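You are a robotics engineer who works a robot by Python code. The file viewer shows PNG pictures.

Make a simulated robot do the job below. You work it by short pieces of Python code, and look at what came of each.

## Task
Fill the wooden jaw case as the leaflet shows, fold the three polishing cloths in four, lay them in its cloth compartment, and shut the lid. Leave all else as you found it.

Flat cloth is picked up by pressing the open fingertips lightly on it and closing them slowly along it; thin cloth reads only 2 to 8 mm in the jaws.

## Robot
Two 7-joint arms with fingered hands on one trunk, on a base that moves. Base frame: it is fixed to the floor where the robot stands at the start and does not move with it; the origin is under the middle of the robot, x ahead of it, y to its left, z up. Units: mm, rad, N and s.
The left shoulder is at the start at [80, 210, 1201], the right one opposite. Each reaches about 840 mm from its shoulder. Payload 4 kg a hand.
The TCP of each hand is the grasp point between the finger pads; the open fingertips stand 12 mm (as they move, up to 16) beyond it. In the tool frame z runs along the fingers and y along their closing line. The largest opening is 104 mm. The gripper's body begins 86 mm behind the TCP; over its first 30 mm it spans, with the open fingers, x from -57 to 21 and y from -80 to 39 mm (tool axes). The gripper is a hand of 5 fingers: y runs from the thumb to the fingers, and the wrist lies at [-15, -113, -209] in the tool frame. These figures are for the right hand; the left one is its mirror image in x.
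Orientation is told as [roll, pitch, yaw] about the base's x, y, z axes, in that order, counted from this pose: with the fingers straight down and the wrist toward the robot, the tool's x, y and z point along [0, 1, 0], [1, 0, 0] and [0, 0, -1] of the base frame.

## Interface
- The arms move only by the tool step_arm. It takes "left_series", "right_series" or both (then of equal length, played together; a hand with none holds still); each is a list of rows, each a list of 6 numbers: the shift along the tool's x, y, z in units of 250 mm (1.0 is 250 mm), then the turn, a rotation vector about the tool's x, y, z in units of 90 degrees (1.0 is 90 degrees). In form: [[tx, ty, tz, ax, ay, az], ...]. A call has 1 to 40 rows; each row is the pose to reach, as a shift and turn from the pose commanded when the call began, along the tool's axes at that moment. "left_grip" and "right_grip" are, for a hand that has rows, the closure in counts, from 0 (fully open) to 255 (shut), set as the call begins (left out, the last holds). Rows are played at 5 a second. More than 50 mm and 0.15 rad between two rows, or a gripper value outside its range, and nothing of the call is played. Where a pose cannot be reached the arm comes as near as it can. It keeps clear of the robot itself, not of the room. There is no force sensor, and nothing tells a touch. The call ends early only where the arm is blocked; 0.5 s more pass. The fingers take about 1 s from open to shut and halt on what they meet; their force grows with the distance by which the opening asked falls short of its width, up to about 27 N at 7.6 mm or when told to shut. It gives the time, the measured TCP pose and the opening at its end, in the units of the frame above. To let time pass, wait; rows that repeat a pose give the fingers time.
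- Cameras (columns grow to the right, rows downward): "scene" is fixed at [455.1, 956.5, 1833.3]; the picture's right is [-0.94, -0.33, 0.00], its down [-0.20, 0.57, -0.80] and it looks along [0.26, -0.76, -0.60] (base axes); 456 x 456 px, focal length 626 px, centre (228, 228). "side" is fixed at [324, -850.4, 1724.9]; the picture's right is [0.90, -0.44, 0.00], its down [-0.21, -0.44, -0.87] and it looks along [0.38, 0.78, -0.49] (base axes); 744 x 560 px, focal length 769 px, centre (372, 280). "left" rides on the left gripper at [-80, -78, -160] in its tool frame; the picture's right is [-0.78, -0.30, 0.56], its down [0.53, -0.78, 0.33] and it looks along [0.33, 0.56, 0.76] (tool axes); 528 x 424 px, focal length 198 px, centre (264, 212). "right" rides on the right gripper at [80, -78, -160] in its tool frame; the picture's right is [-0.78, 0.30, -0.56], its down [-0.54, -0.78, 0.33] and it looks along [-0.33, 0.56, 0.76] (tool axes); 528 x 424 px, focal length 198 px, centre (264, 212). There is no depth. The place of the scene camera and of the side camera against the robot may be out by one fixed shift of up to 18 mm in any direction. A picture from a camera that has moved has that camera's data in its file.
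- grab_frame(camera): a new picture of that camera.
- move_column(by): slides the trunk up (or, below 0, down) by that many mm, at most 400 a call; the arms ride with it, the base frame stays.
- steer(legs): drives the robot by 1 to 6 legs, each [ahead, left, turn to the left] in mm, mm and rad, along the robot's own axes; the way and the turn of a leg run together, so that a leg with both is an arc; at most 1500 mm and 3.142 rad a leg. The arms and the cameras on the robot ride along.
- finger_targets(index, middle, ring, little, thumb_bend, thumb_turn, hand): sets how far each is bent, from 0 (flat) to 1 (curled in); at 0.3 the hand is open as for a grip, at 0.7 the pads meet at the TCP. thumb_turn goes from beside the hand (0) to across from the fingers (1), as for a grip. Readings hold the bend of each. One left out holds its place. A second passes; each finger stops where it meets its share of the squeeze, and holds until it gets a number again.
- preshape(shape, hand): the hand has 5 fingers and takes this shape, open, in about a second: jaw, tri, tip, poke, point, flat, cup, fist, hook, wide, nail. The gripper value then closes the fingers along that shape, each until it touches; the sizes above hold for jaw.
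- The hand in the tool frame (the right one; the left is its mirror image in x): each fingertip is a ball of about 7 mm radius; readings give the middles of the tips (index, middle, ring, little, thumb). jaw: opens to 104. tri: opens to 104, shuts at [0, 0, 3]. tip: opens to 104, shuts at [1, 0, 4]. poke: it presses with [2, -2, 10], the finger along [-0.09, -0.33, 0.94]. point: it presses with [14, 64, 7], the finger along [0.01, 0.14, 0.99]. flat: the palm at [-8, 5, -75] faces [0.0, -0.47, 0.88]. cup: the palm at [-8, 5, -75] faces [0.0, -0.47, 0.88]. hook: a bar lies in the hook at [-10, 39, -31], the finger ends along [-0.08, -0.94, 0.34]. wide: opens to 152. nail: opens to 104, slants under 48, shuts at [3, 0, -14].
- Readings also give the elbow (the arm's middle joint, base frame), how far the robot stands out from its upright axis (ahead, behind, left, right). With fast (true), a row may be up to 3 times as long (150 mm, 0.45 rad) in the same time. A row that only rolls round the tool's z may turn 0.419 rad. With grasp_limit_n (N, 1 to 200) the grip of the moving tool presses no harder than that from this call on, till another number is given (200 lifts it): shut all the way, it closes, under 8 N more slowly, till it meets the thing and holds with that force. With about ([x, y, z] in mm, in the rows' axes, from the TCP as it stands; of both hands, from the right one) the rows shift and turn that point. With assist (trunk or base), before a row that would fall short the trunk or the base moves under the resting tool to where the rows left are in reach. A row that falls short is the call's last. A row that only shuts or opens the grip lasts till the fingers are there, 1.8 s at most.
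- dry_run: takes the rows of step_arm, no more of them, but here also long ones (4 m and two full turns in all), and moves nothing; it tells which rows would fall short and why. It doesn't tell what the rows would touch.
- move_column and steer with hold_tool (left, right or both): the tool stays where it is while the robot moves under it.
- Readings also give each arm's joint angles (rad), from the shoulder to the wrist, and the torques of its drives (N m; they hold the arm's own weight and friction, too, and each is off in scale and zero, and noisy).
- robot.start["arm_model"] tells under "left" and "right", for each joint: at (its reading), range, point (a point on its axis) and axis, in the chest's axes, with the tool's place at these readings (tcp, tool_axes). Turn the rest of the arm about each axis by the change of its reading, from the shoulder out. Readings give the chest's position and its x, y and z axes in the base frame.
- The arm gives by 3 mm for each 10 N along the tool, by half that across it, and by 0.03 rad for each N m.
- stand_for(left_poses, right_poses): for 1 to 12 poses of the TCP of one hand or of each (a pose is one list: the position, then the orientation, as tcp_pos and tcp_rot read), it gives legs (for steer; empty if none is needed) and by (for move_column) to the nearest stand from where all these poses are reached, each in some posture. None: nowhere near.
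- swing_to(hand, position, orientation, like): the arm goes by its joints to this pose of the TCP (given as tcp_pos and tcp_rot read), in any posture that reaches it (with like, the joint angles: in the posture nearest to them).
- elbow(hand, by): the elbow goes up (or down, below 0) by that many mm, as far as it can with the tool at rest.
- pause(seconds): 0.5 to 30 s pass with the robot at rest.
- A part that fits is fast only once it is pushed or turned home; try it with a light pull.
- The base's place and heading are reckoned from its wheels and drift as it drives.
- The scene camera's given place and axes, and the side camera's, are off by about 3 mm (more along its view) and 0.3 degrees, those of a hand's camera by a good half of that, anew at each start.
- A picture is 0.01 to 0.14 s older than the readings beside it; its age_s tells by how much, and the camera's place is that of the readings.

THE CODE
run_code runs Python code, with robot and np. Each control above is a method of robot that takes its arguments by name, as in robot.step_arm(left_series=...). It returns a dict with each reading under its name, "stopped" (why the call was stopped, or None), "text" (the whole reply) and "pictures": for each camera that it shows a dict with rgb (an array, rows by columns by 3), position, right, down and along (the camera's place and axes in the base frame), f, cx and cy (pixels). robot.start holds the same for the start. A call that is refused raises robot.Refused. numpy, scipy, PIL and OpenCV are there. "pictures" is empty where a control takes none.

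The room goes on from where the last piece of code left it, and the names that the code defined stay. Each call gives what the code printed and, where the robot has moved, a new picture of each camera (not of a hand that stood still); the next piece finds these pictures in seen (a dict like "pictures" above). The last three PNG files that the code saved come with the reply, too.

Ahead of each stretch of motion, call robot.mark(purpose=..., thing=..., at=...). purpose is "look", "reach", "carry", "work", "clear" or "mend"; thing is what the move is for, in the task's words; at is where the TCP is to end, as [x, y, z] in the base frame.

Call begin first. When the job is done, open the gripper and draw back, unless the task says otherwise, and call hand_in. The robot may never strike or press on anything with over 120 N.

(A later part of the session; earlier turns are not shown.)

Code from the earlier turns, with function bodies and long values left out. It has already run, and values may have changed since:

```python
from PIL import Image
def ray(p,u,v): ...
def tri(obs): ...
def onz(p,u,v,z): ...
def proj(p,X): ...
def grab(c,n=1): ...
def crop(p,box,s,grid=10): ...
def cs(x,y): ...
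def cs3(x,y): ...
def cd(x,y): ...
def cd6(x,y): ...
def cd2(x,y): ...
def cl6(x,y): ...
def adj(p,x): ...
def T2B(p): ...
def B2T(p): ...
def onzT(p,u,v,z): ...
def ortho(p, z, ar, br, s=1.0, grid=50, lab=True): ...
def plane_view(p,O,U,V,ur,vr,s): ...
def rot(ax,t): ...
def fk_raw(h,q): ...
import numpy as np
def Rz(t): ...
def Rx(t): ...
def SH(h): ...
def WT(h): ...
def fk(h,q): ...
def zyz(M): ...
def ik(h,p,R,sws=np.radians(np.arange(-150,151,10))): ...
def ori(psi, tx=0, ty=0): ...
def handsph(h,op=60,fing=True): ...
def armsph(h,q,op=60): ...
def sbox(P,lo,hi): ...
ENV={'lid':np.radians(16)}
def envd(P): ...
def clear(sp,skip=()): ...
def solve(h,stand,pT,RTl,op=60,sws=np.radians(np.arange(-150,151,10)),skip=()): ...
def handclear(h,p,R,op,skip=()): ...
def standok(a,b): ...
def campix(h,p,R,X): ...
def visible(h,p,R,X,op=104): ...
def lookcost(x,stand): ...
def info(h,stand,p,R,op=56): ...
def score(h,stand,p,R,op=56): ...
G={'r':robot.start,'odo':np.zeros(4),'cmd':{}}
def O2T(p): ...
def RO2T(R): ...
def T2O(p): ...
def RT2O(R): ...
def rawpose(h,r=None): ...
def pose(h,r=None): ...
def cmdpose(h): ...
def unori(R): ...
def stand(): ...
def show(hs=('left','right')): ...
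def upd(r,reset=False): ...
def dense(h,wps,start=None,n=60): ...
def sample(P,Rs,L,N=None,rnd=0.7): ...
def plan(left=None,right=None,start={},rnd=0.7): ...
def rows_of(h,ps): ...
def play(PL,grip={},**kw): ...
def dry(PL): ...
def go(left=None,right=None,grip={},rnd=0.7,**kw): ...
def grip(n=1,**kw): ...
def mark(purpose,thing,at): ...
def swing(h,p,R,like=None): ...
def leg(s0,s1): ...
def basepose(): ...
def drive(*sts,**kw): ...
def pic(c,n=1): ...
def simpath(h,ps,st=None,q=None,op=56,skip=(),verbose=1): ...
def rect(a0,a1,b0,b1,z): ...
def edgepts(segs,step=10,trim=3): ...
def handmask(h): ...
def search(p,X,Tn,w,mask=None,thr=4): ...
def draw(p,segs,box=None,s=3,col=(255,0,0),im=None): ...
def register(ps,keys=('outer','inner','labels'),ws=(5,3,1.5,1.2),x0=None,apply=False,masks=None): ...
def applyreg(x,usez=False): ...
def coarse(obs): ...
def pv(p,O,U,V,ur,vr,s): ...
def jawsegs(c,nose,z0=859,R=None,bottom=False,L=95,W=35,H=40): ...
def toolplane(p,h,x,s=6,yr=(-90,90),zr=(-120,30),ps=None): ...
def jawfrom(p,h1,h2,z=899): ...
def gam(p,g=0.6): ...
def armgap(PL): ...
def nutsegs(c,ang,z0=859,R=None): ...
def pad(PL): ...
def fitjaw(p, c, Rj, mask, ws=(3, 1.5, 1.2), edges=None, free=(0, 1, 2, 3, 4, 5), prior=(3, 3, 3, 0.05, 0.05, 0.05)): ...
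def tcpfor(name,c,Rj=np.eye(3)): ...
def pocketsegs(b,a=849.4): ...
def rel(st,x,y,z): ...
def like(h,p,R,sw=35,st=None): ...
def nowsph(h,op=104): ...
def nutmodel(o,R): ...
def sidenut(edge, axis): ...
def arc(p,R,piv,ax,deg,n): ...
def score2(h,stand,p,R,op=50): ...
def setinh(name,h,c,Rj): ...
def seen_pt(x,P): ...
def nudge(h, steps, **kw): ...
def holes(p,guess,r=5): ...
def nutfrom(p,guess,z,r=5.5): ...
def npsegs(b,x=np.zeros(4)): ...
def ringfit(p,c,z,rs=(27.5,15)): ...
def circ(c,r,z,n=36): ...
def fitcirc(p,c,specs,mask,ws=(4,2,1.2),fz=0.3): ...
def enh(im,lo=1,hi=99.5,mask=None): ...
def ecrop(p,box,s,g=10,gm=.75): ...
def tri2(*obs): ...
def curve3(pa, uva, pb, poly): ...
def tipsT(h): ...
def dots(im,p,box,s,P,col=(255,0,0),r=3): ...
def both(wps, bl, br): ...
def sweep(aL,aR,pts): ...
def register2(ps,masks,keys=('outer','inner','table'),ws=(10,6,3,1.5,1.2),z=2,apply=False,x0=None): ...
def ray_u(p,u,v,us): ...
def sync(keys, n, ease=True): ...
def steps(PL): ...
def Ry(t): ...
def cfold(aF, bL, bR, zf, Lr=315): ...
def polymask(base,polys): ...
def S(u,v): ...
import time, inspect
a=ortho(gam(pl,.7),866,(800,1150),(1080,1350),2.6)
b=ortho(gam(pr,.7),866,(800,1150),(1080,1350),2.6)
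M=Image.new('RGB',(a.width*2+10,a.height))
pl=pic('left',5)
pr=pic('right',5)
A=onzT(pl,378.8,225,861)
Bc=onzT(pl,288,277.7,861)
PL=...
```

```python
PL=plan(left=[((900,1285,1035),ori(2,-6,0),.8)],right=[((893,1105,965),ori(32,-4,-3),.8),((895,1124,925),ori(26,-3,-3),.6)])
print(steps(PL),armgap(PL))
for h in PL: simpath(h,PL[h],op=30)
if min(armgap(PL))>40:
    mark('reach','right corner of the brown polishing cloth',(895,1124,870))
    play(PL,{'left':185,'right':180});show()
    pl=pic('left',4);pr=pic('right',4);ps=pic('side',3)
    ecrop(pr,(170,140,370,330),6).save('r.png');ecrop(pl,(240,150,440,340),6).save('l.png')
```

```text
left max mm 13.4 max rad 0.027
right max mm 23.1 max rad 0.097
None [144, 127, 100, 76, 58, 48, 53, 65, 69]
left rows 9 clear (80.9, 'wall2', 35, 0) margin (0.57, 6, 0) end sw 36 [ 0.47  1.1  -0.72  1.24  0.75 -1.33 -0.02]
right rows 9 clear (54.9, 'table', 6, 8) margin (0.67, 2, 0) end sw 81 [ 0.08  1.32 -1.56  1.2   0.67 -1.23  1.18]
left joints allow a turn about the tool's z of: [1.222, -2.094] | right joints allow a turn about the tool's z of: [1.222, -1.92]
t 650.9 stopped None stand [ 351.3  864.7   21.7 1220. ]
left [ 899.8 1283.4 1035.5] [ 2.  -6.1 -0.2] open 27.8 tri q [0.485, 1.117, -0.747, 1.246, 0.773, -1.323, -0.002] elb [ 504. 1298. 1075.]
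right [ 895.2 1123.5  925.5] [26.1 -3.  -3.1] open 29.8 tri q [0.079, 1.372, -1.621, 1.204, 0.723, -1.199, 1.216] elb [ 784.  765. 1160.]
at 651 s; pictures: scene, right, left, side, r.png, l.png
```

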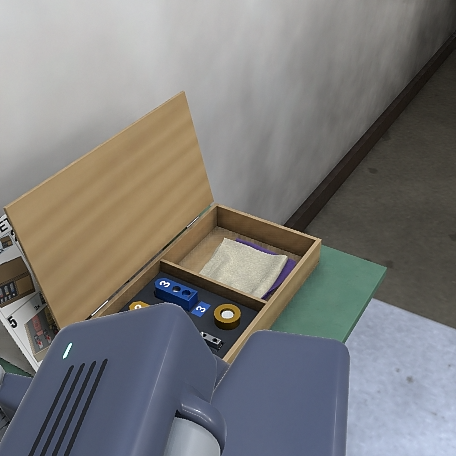

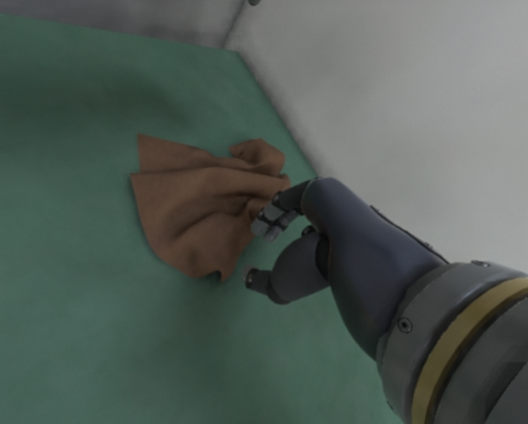

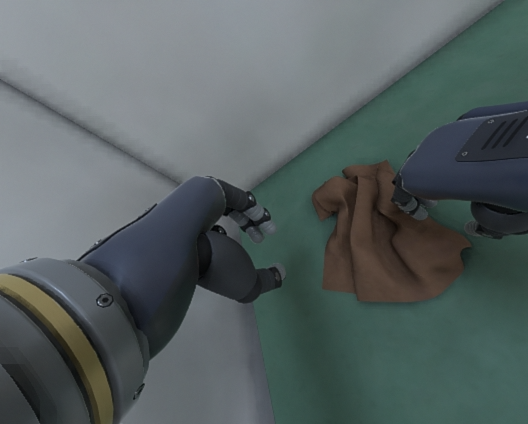

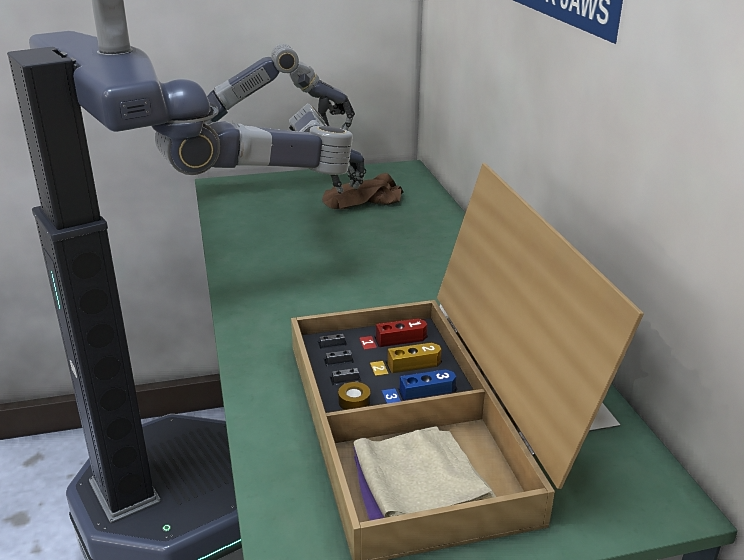

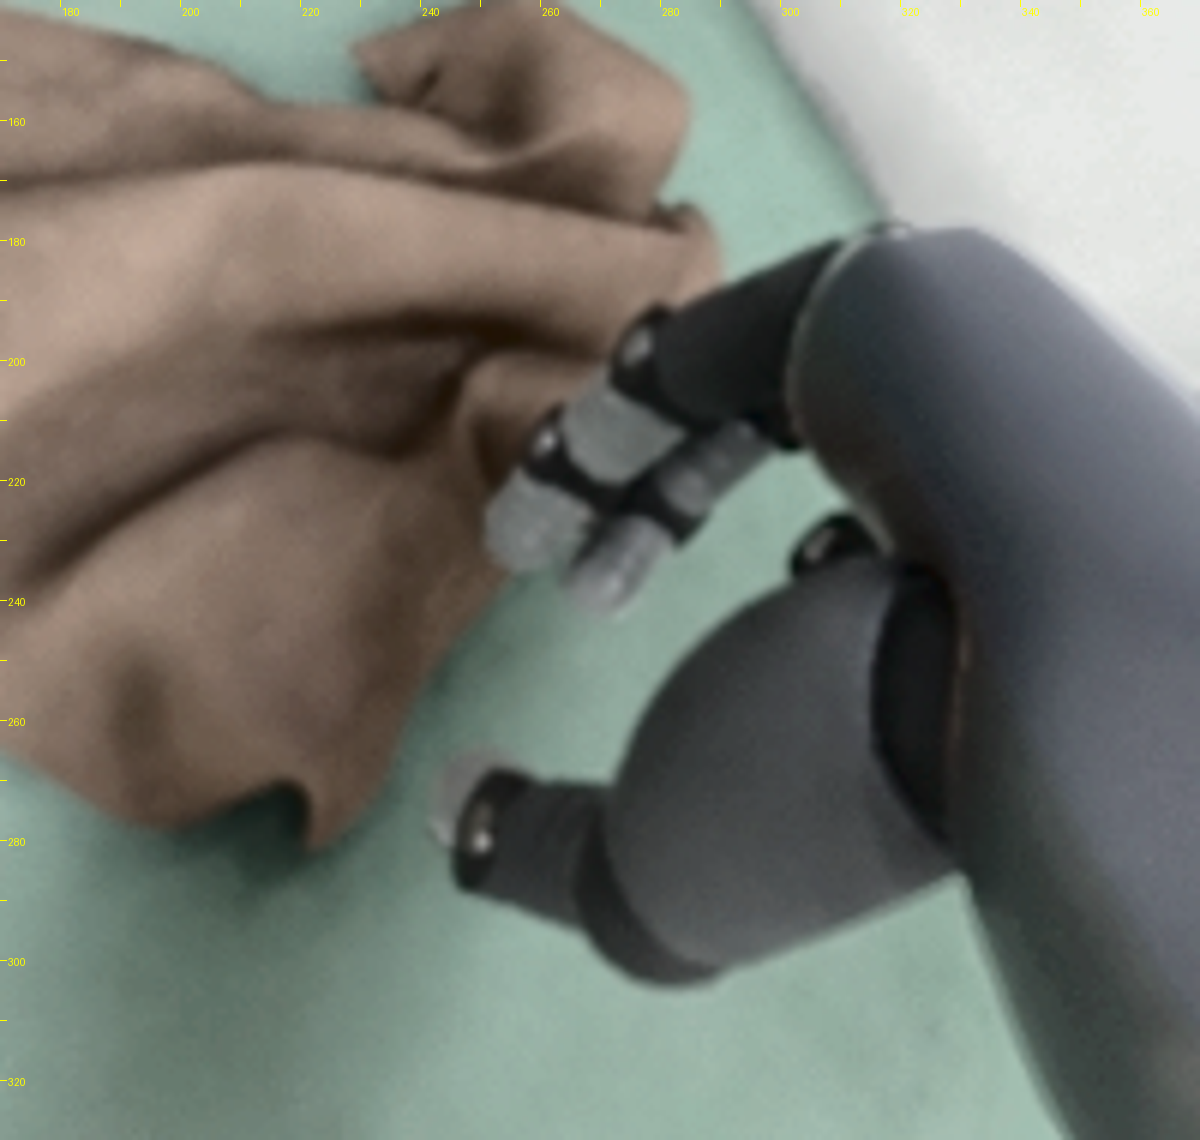

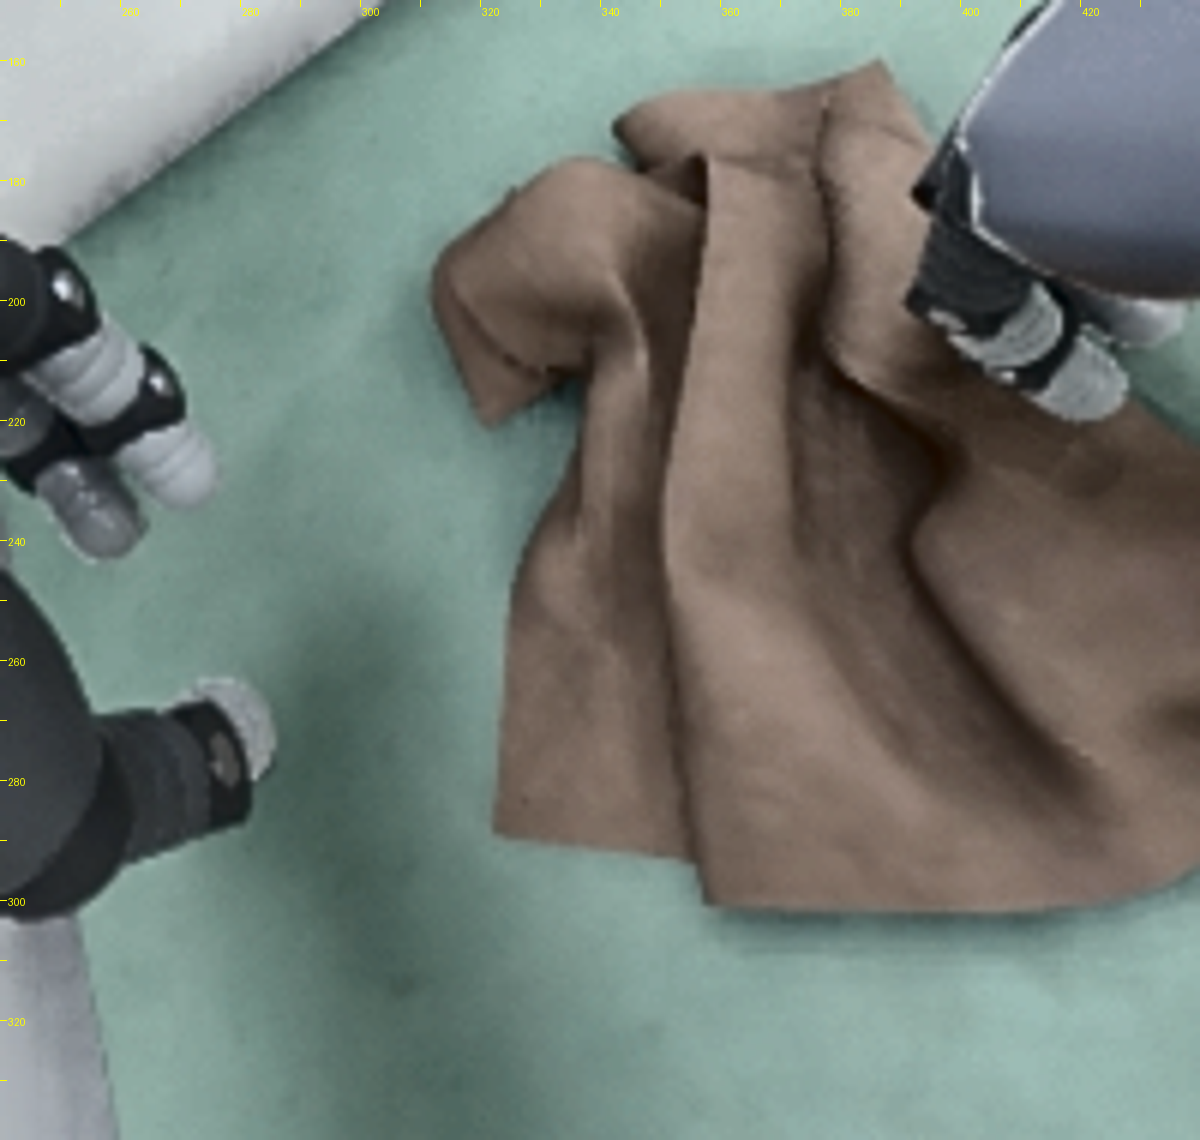

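```python
tri2((pr,222,282),(pl,471.5,246.5));tri2((pr,218,270),(pl,461,251))
for u,v in [(222,282),(232,274),(237,262),(242,250),(253,237)]: print(u,v,onzT(pr,u,v,861).round(1),onzT(pr,u,v,866).round(1))
def tipsat(h,p,R,half):
    s=1 if h=='right' else -1
    return np.array([np.array(p)+R@np.array(t) for t in [(s*9.6,half,10),(-s*8.6,half,10),(0,-half,10)]])
for nm,p,R in [('a',(894,1127,871),ori(22,-3,-3))]:
    P=tipsat('right',p,R,22);print(P.round(0))
    box=(170,210,290,310);im=ecrop(pr,box,9);dots(im,pr,box,9,P);im.save('r.png')
    box=(400,190,510,290);im=ecrop(pl,box,9);dots(im,pl,box,9,P);im.save('l.png')
```

```text
[ 874.  1109.   858.3] miss [0.6, 0.6]
[ 869.8 1125.6  877.1] miss [0.1, 0.1]
222 282 [ 872.9 1109.2  861. ] [ 870.7 1110.4  866. ]
232 274 [ 888.3 1107.8  861. ] [ 885.8 1109.1  866. ]
237 262 [ 902.9 1114.3  861. ] [ 900.  1115.5  866. ]
242 250 [ 918.6 1121.4  861. ] [ 915.3 1122.4  866. ]
253 237 [ 945.  1124.8  861. ] [ 941.2 1125.8  866. ]
[[ 911. 1144.  862.]
 [ 918. 1127.  863.]
 [ 874. 1118.  860.]]
at 651 s; pictures: r.png, l.png
```

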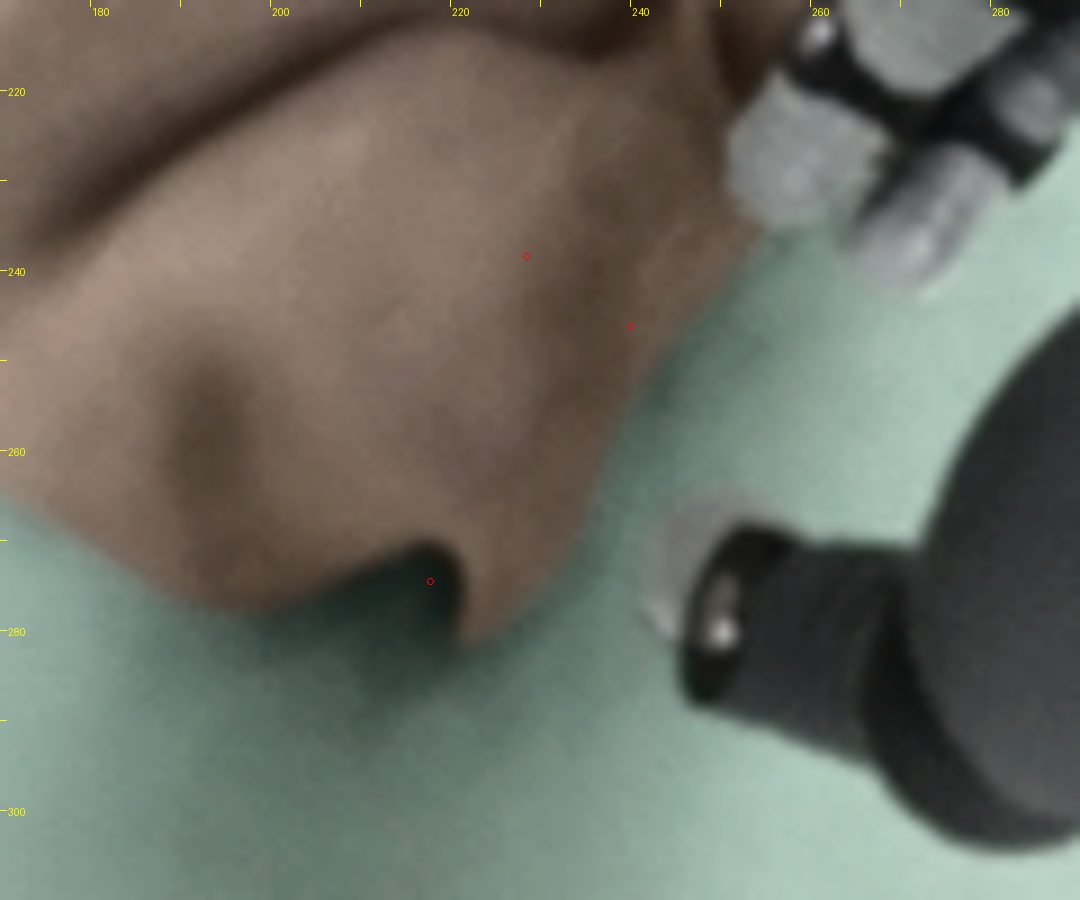

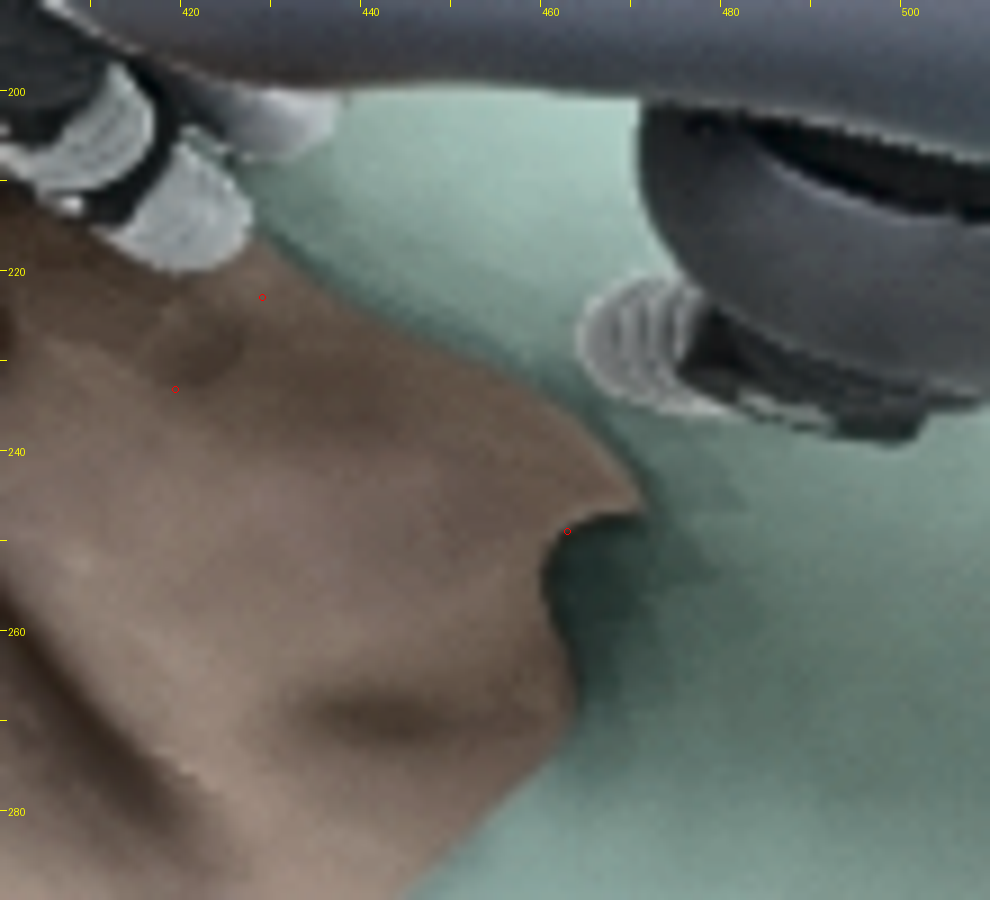

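```python
R0=ori(20,-2,-3)
PL=plan(right=[((887,1122,890),R0,.5),((887,1122,870),R0,.25)])
PL['left']=[cmdpose('left')]*len(PL['right']);print(armgap(PL));PL.pop('left')
play(PL);show(('right',))
mark('work','pinch the right corner of the brown polishing cloth',(887,1122,870))
grip(right=255,n=3,grasp_limit_n=7);grip(right=255,n=2,grasp_limit_n=200);show(('right',))
pl=pic('left',3);pr=pic('right',3)
ecrop(pr,(170,170,330,330),6).save('r.png');ecrop(pl,(370,150,528,300),6).save('l.png')
```

```text
[75, 82, 88, 94, 96]
right joints allow a turn about the tool's z of: [1.047, -1.92]
t 652.2 stopped None stand [ 349.4  864.2   21.7 1220.9]
right [ 887.3 1122.3  872.8] [20.  -2.  -3.1] open 29.9 tri q [0.019, 1.278, -1.662, 1.119, 0.646, -1.201, 1.354] elb [ 775.  778. 1135.]
right joints allow a turn about the tool's z of: [1.047, -1.92]
t 654.3 stopped None stand [ 349.5  864.5   21.7 1220.8]
right [ 887.3 1122.4  873.7] [19.9 -2.1 -3. ] open 0.0 tri q [0.017, 1.278, -1.66, 1.119, 0.646, -1.201, 1.354] elb [ 775.  778. 1135.]
right joints allow a turn about the tool's z of: [1.047, -1.92]
t 655.2 stopped None stand [ 349.4  864.3   21.7 1220.8]
right [ 887.2 1122.1  873.4] [20.  -2.1 -3.2] open 0.0 tri q [0.019, 1.278, -1.662, 1.119, 0.644, -1.201, 1.356] elb [ 775.  778. 1135.]
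t 655.2 stopped None stand [ 349.4  864.3   21.7 1220.8]
right [ 887.2 1122.1  873.4] [20.  -2.1 -3.2] open 0.0 tri q [0.019, 1.278, -1.662, 1.119, 0.644, -1.201, 1.356] elb [ 775.  778. 1135.]
at 655 s; pictures: scene, right, side, r.png, l.png
```

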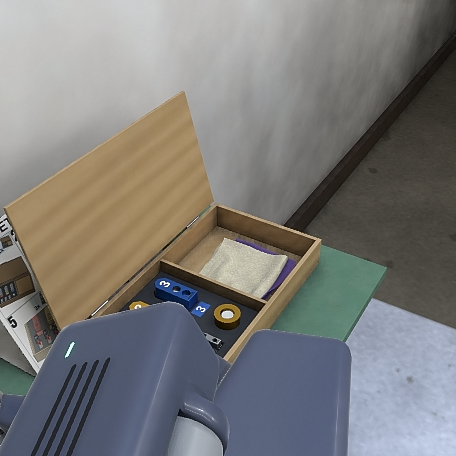

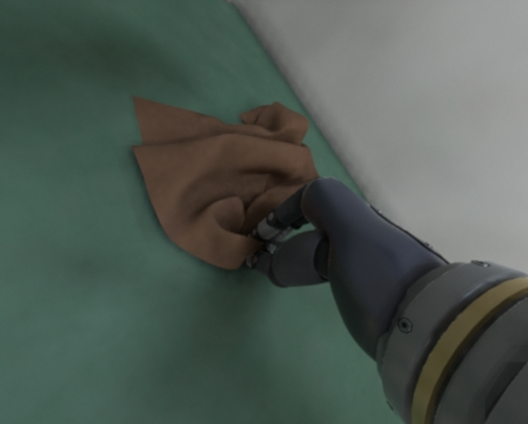

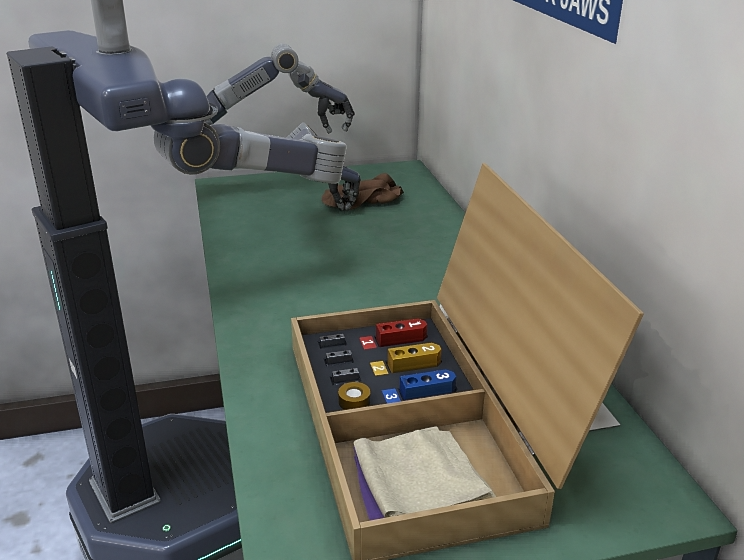

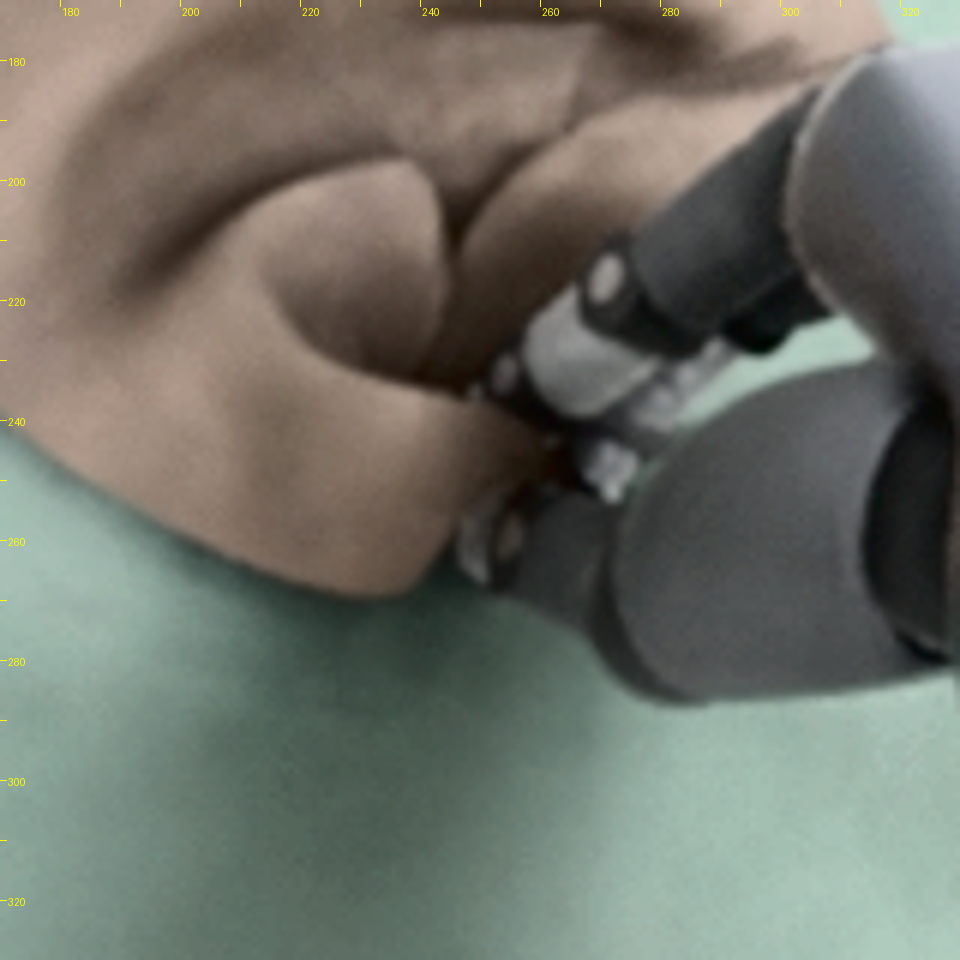

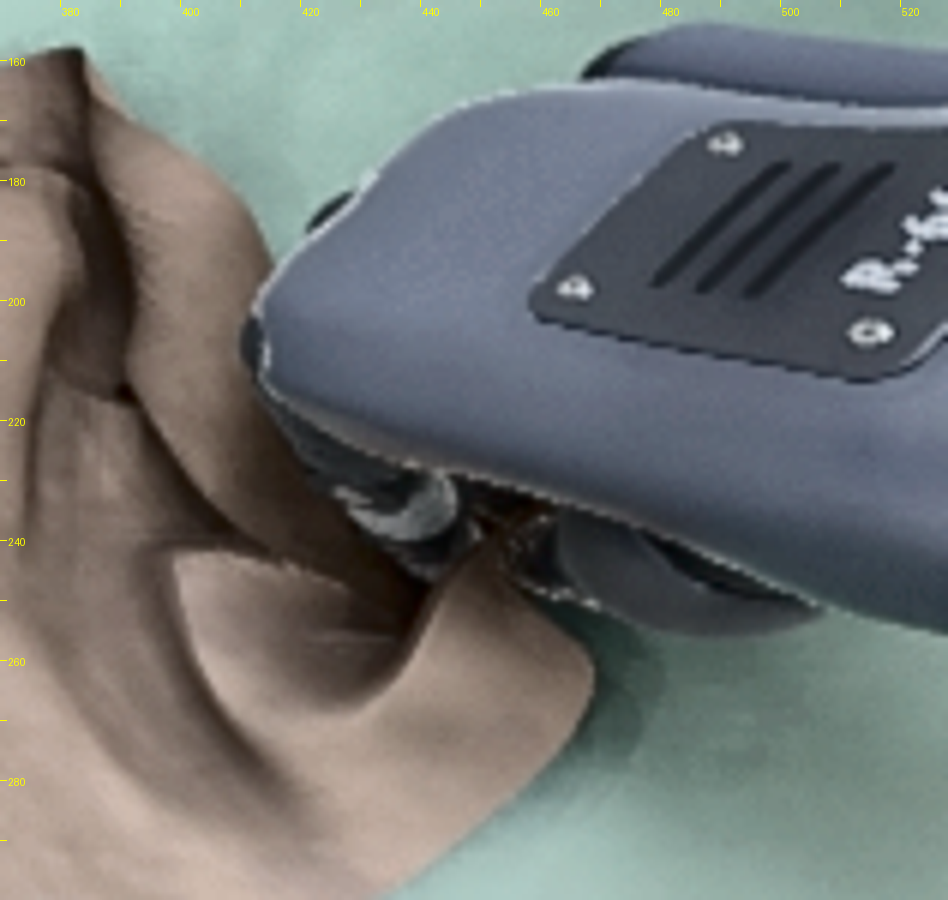

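```python
PL=plan(left=[((900,1272,930),ori(8,-3,3),.5)],right=[((887,1120,884),R0,.2),((884,1035,895),ori(20,-2,-3),.5)])
print(steps(PL),armgap(PL))
for h in PL: simpath(h,PL[h],op=30)
mark('work','draw the brown polishing cloth open by its right corner',(884,1035,895))
if min(armgap(PL))>35:
    play(PL);show()
    time.sleep(1.5)
    pl=pic('left',3);pr=pic('right',3)
    ecrop(pr,(90,90,330,330),4).save('r.png');ecrop(pl,(240,110,528,350),5).save('l.png')
```

```text
left max mm 16.8 max rad 0.021
right max mm 19.3 max rad 0.0
None [91, 76, 68, 58, 50, 46, 49, 50]
left rows 8 clear (59.9, 'table', 6, 7) margin (0.71, 6, 0) end sw 39 [ 0.46  0.94 -0.87  1.21  0.56 -1.17  0.14]
right rows 8 clear (2.5, 'table', 6, 0) margin (0.73, 6, 7) end sw 84 [ 0.33  1.29 -1.7   1.48  0.61 -1.28  1.36]
left joints allow a turn about the tool's z of: [1.396, -1.92] | right joints allow a turn about the tool's z of: [1.92, -2.443]
t 657.3 stopped None stand [ 350.5  864.5   21.7 1221.1]
left [ 899.8 1272.7  930.1] [ 7.9 -2.9  2.7] open 27.8 tri q [0.461, 0.941, -0.867, 1.218, 0.559, -1.175, 0.133] elb [ 489. 1273. 1034.]
right [ 882.7 1035.3  895.4] [20.  -2.1 -3.2] open 0.0 tri q [0.328, 1.302, -1.716, 1.489, 0.62, -1.274, 1.375] elb [ 790.  691. 1145.]
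at 657 s; pictures: scene, right, left, side, r.png, l.png
```

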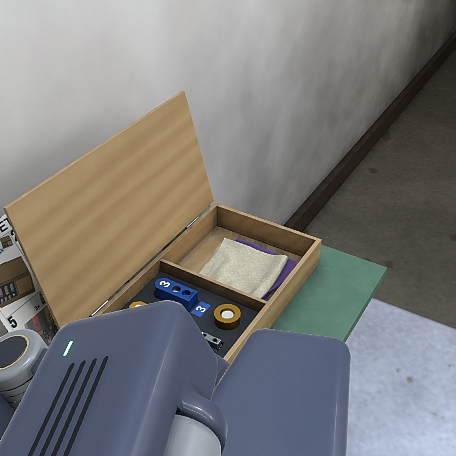

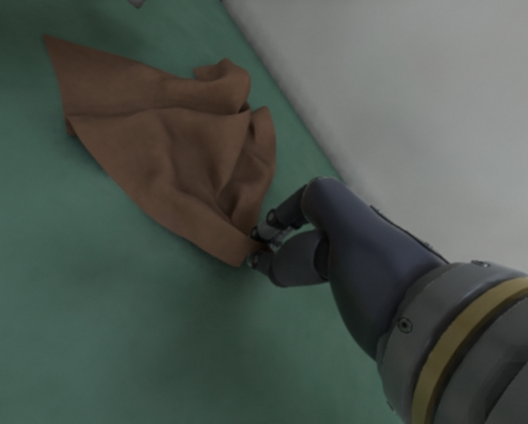

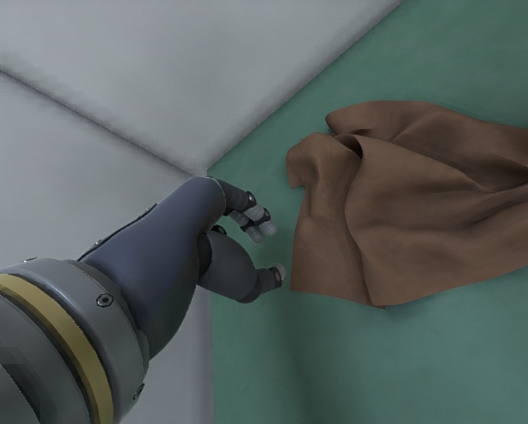

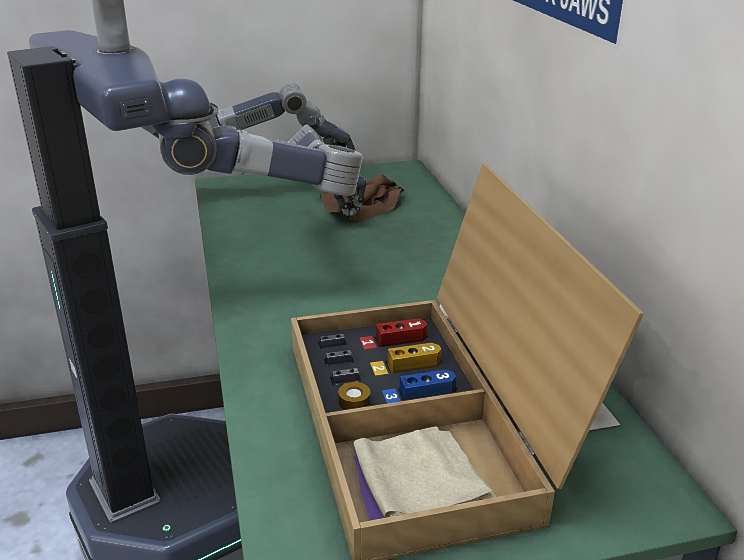

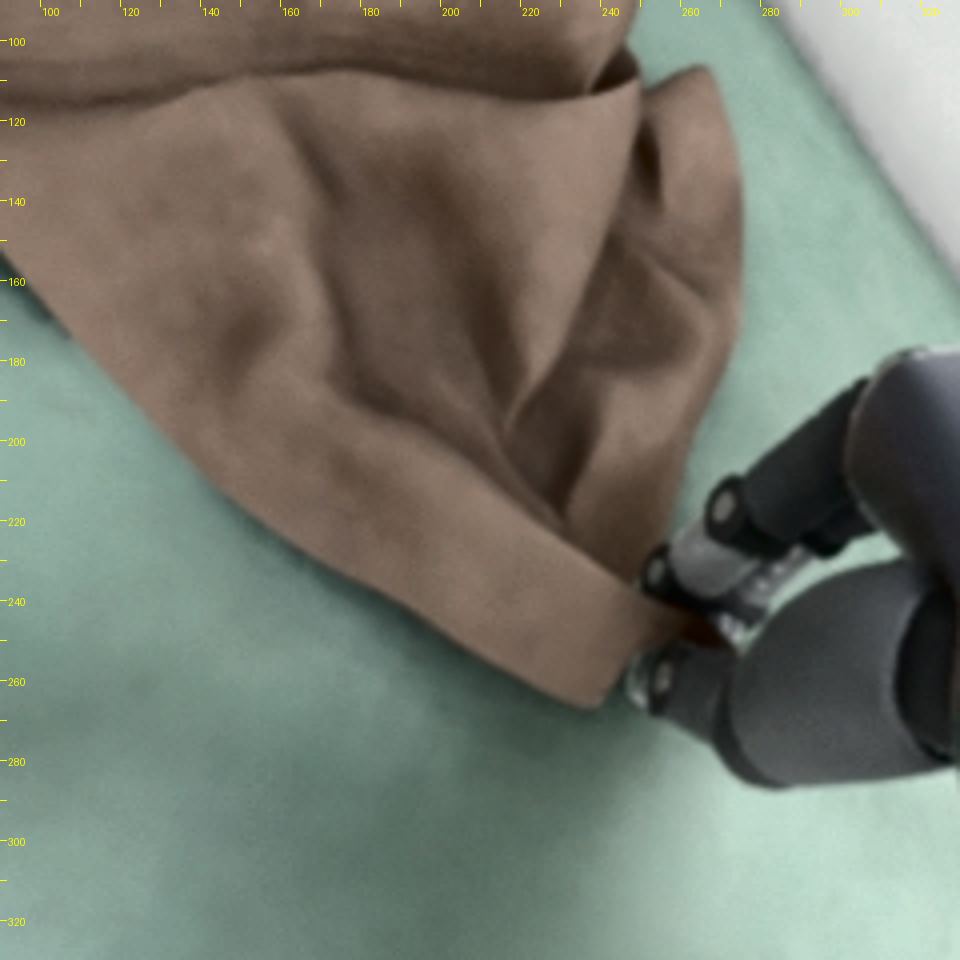

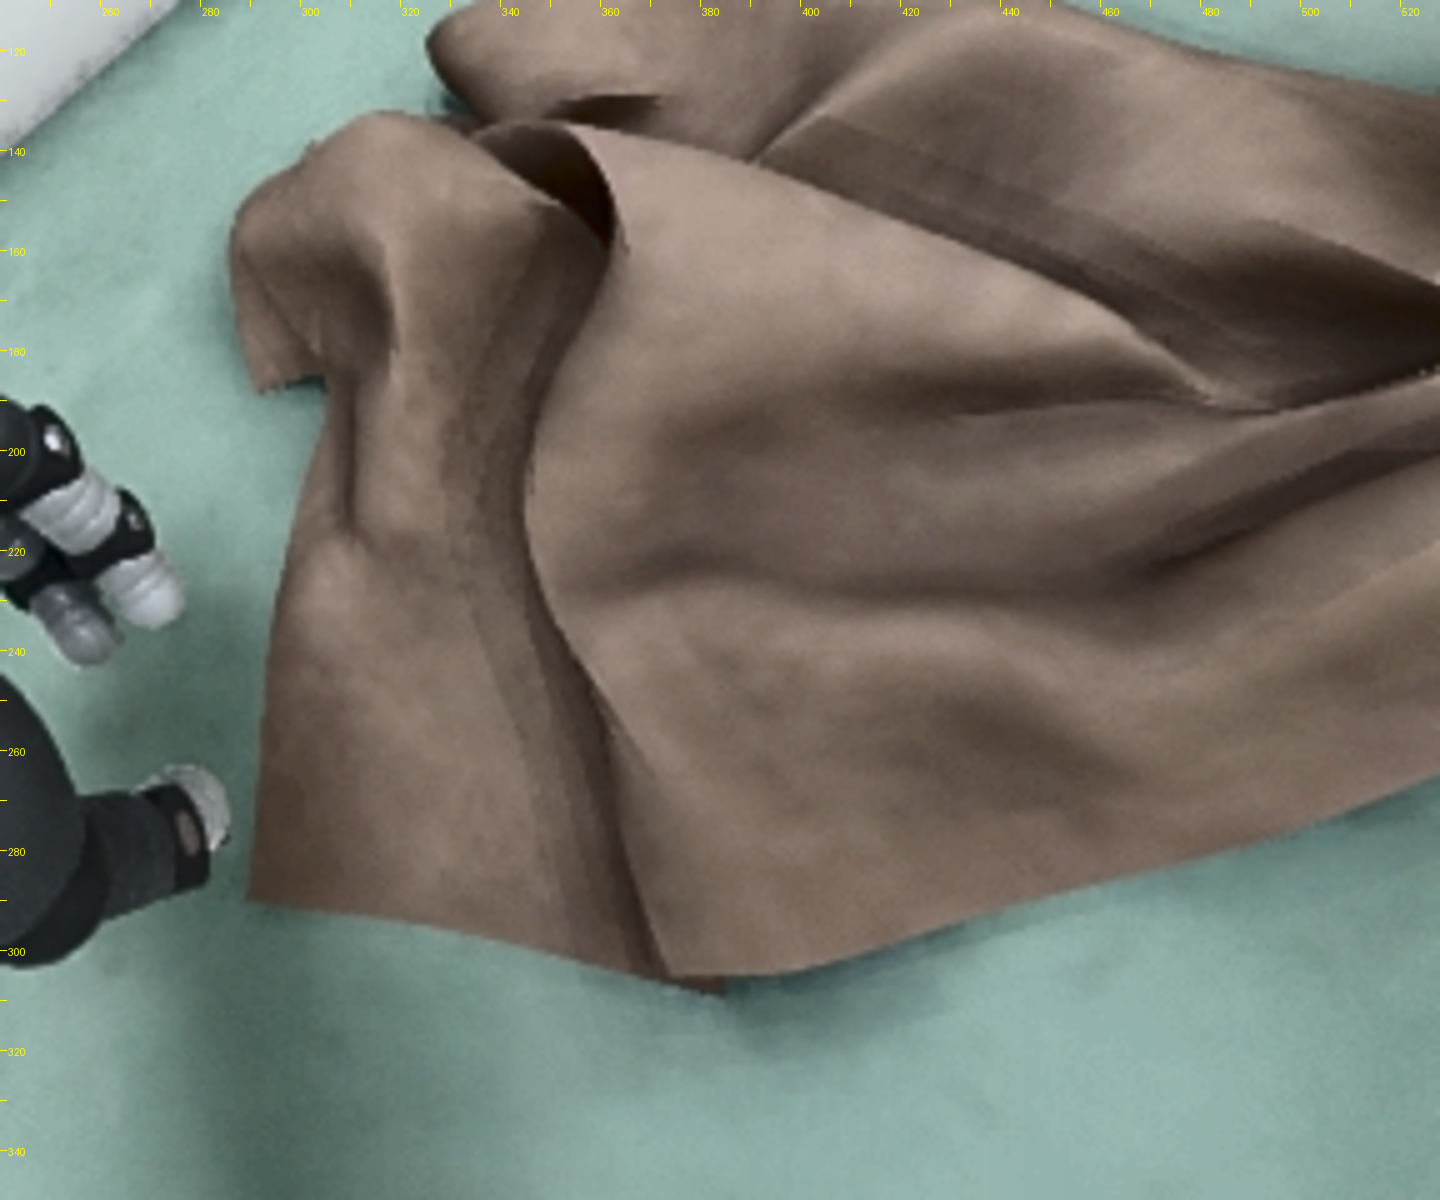

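```python
tri2((pl,289.5,290),(pr,42,35))
for u,v in [(289.5,290),(320,294),(350,301),(385,309),(373,305),(292,255),(296,225),(305,195)]: print(u,v,onzT(pl,u,v,861).round(1))
tri2((pl,373,305),(pr,66,116))
for p,R in [((898,1275,871),ori(8,-3,3))]:
    P=tipsat('left',p,R,21);print(P.round(0))
    box=(260,200,400,330);im=ecrop(pl,box,8);dots(im,pl,box,8,P);im.save('l.png')
```

```text
[ 873.5 1298.3  858.2] miss [0.8, 0.8]
289.5 290 [ 873.6 1296.2  861. ]
320 294 [ 860.2 1260.4  861. ]
350 301 [ 846.8 1232.5  861. ]
385 309 [ 834.3 1205.7  861. ]
373 305 [ 839.3 1213.8  861. ]
292 255 [ 912.7 1281.7  861. ]
296 225 [ 949.  1265.2  861. ]
305 195 [ 984.8 1240.2  861. ]
[ 837.6 1211.8  875. ] miss [1.1, 1.1]
[[ 921. 1269.  862.]
 [ 918. 1287.  863.]
 [ 878. 1273.  860.]]
at 657 s; pictures: l.png
```

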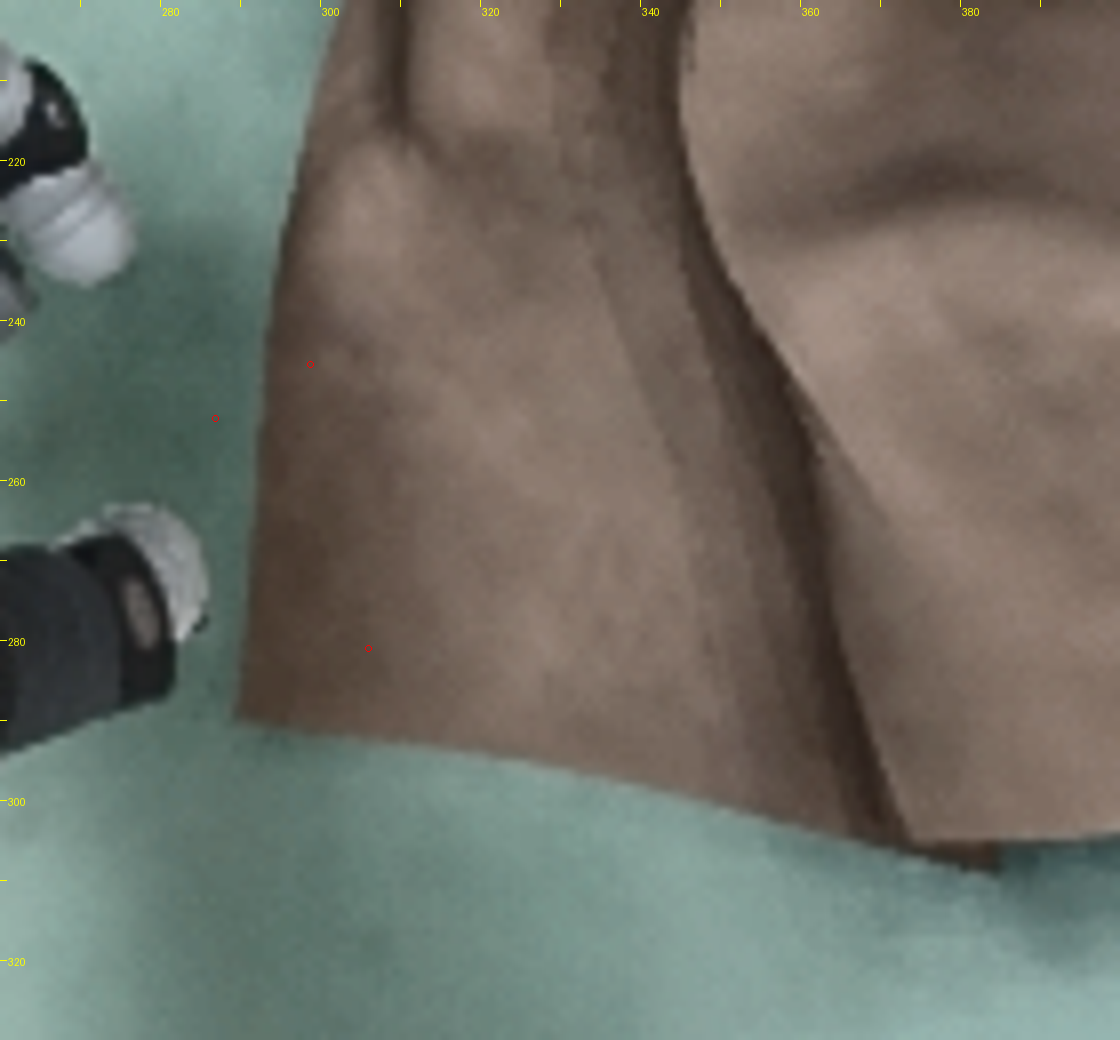

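```python
RL=ori(-10,-3,4)
mark('reach','left corner of the brown polishing cloth',(893,1270,870))
PL=plan(left=[((893,1270,888),RL,.5),((893,1270,870),RL,.25)])
simpath('left',PL['left'],op=28)
play(PL);show(('left',))
mark('work','pinch the left corner of the brown polishing cloth',(893,1270,870))
grip(left=255,n=3,grasp_limit_n=7);grip(left=255,n=2,grasp_limit_n=200)
pl=pic('left',3);pr=pic('right',3)
ecrop(pl,(200,150,400,330),6).save('l.png');ecrop(pr,(0,0,160,130),6).save('r.png')
```

```text
left rows 8 clear (-0.1, 'table', 6, 7) margin (0.85, 6, 0) end sw 39 [ 0.51  0.88 -0.9   1.09  0.8  -1.01 -0.35]
left joints allow a turn about the tool's z of: [1.047, -2.269]
t 659.3 stopped None stand [ 349.9  863.8   21.7 1223. ]
left [ 892.  1269.5  873.6] [-10.   -3.3   4.2] open 28.4 tri q [0.503, 0.873, -0.881, 1.098, 0.792, -1.019, -0.349] elb [ 474. 1267. 1021.]
left joints allow a turn about the tool's z of: [1.047, -2.269]
t 660.4 stopped None stand [ 349.8  863.9   21.7 1222.9]
left [ 892.  1269.6  874. ] [-10.   -3.3   4.2] open 1.9 tri q [0.501, 0.874, -0.881, 1.096, 0.792, -1.021, -0.349] elb [ 474. 1267. 1021.]
left joints allow a turn about the tool's z of: [1.047, -2.269]
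t 661.6 stopped None stand [ 349.5  864.2   21.7 1222.1]
left [ 894.5 1269.8  871.9] [-10.   -3.3   4.2] open 0.0 tri q [0.503, 0.871, -0.881, 1.096, 0.792, -1.018, -0.351] elb [ 471. 1267. 1020.]
at 662 s; pictures: scene, left, side, l.png, r.png
```

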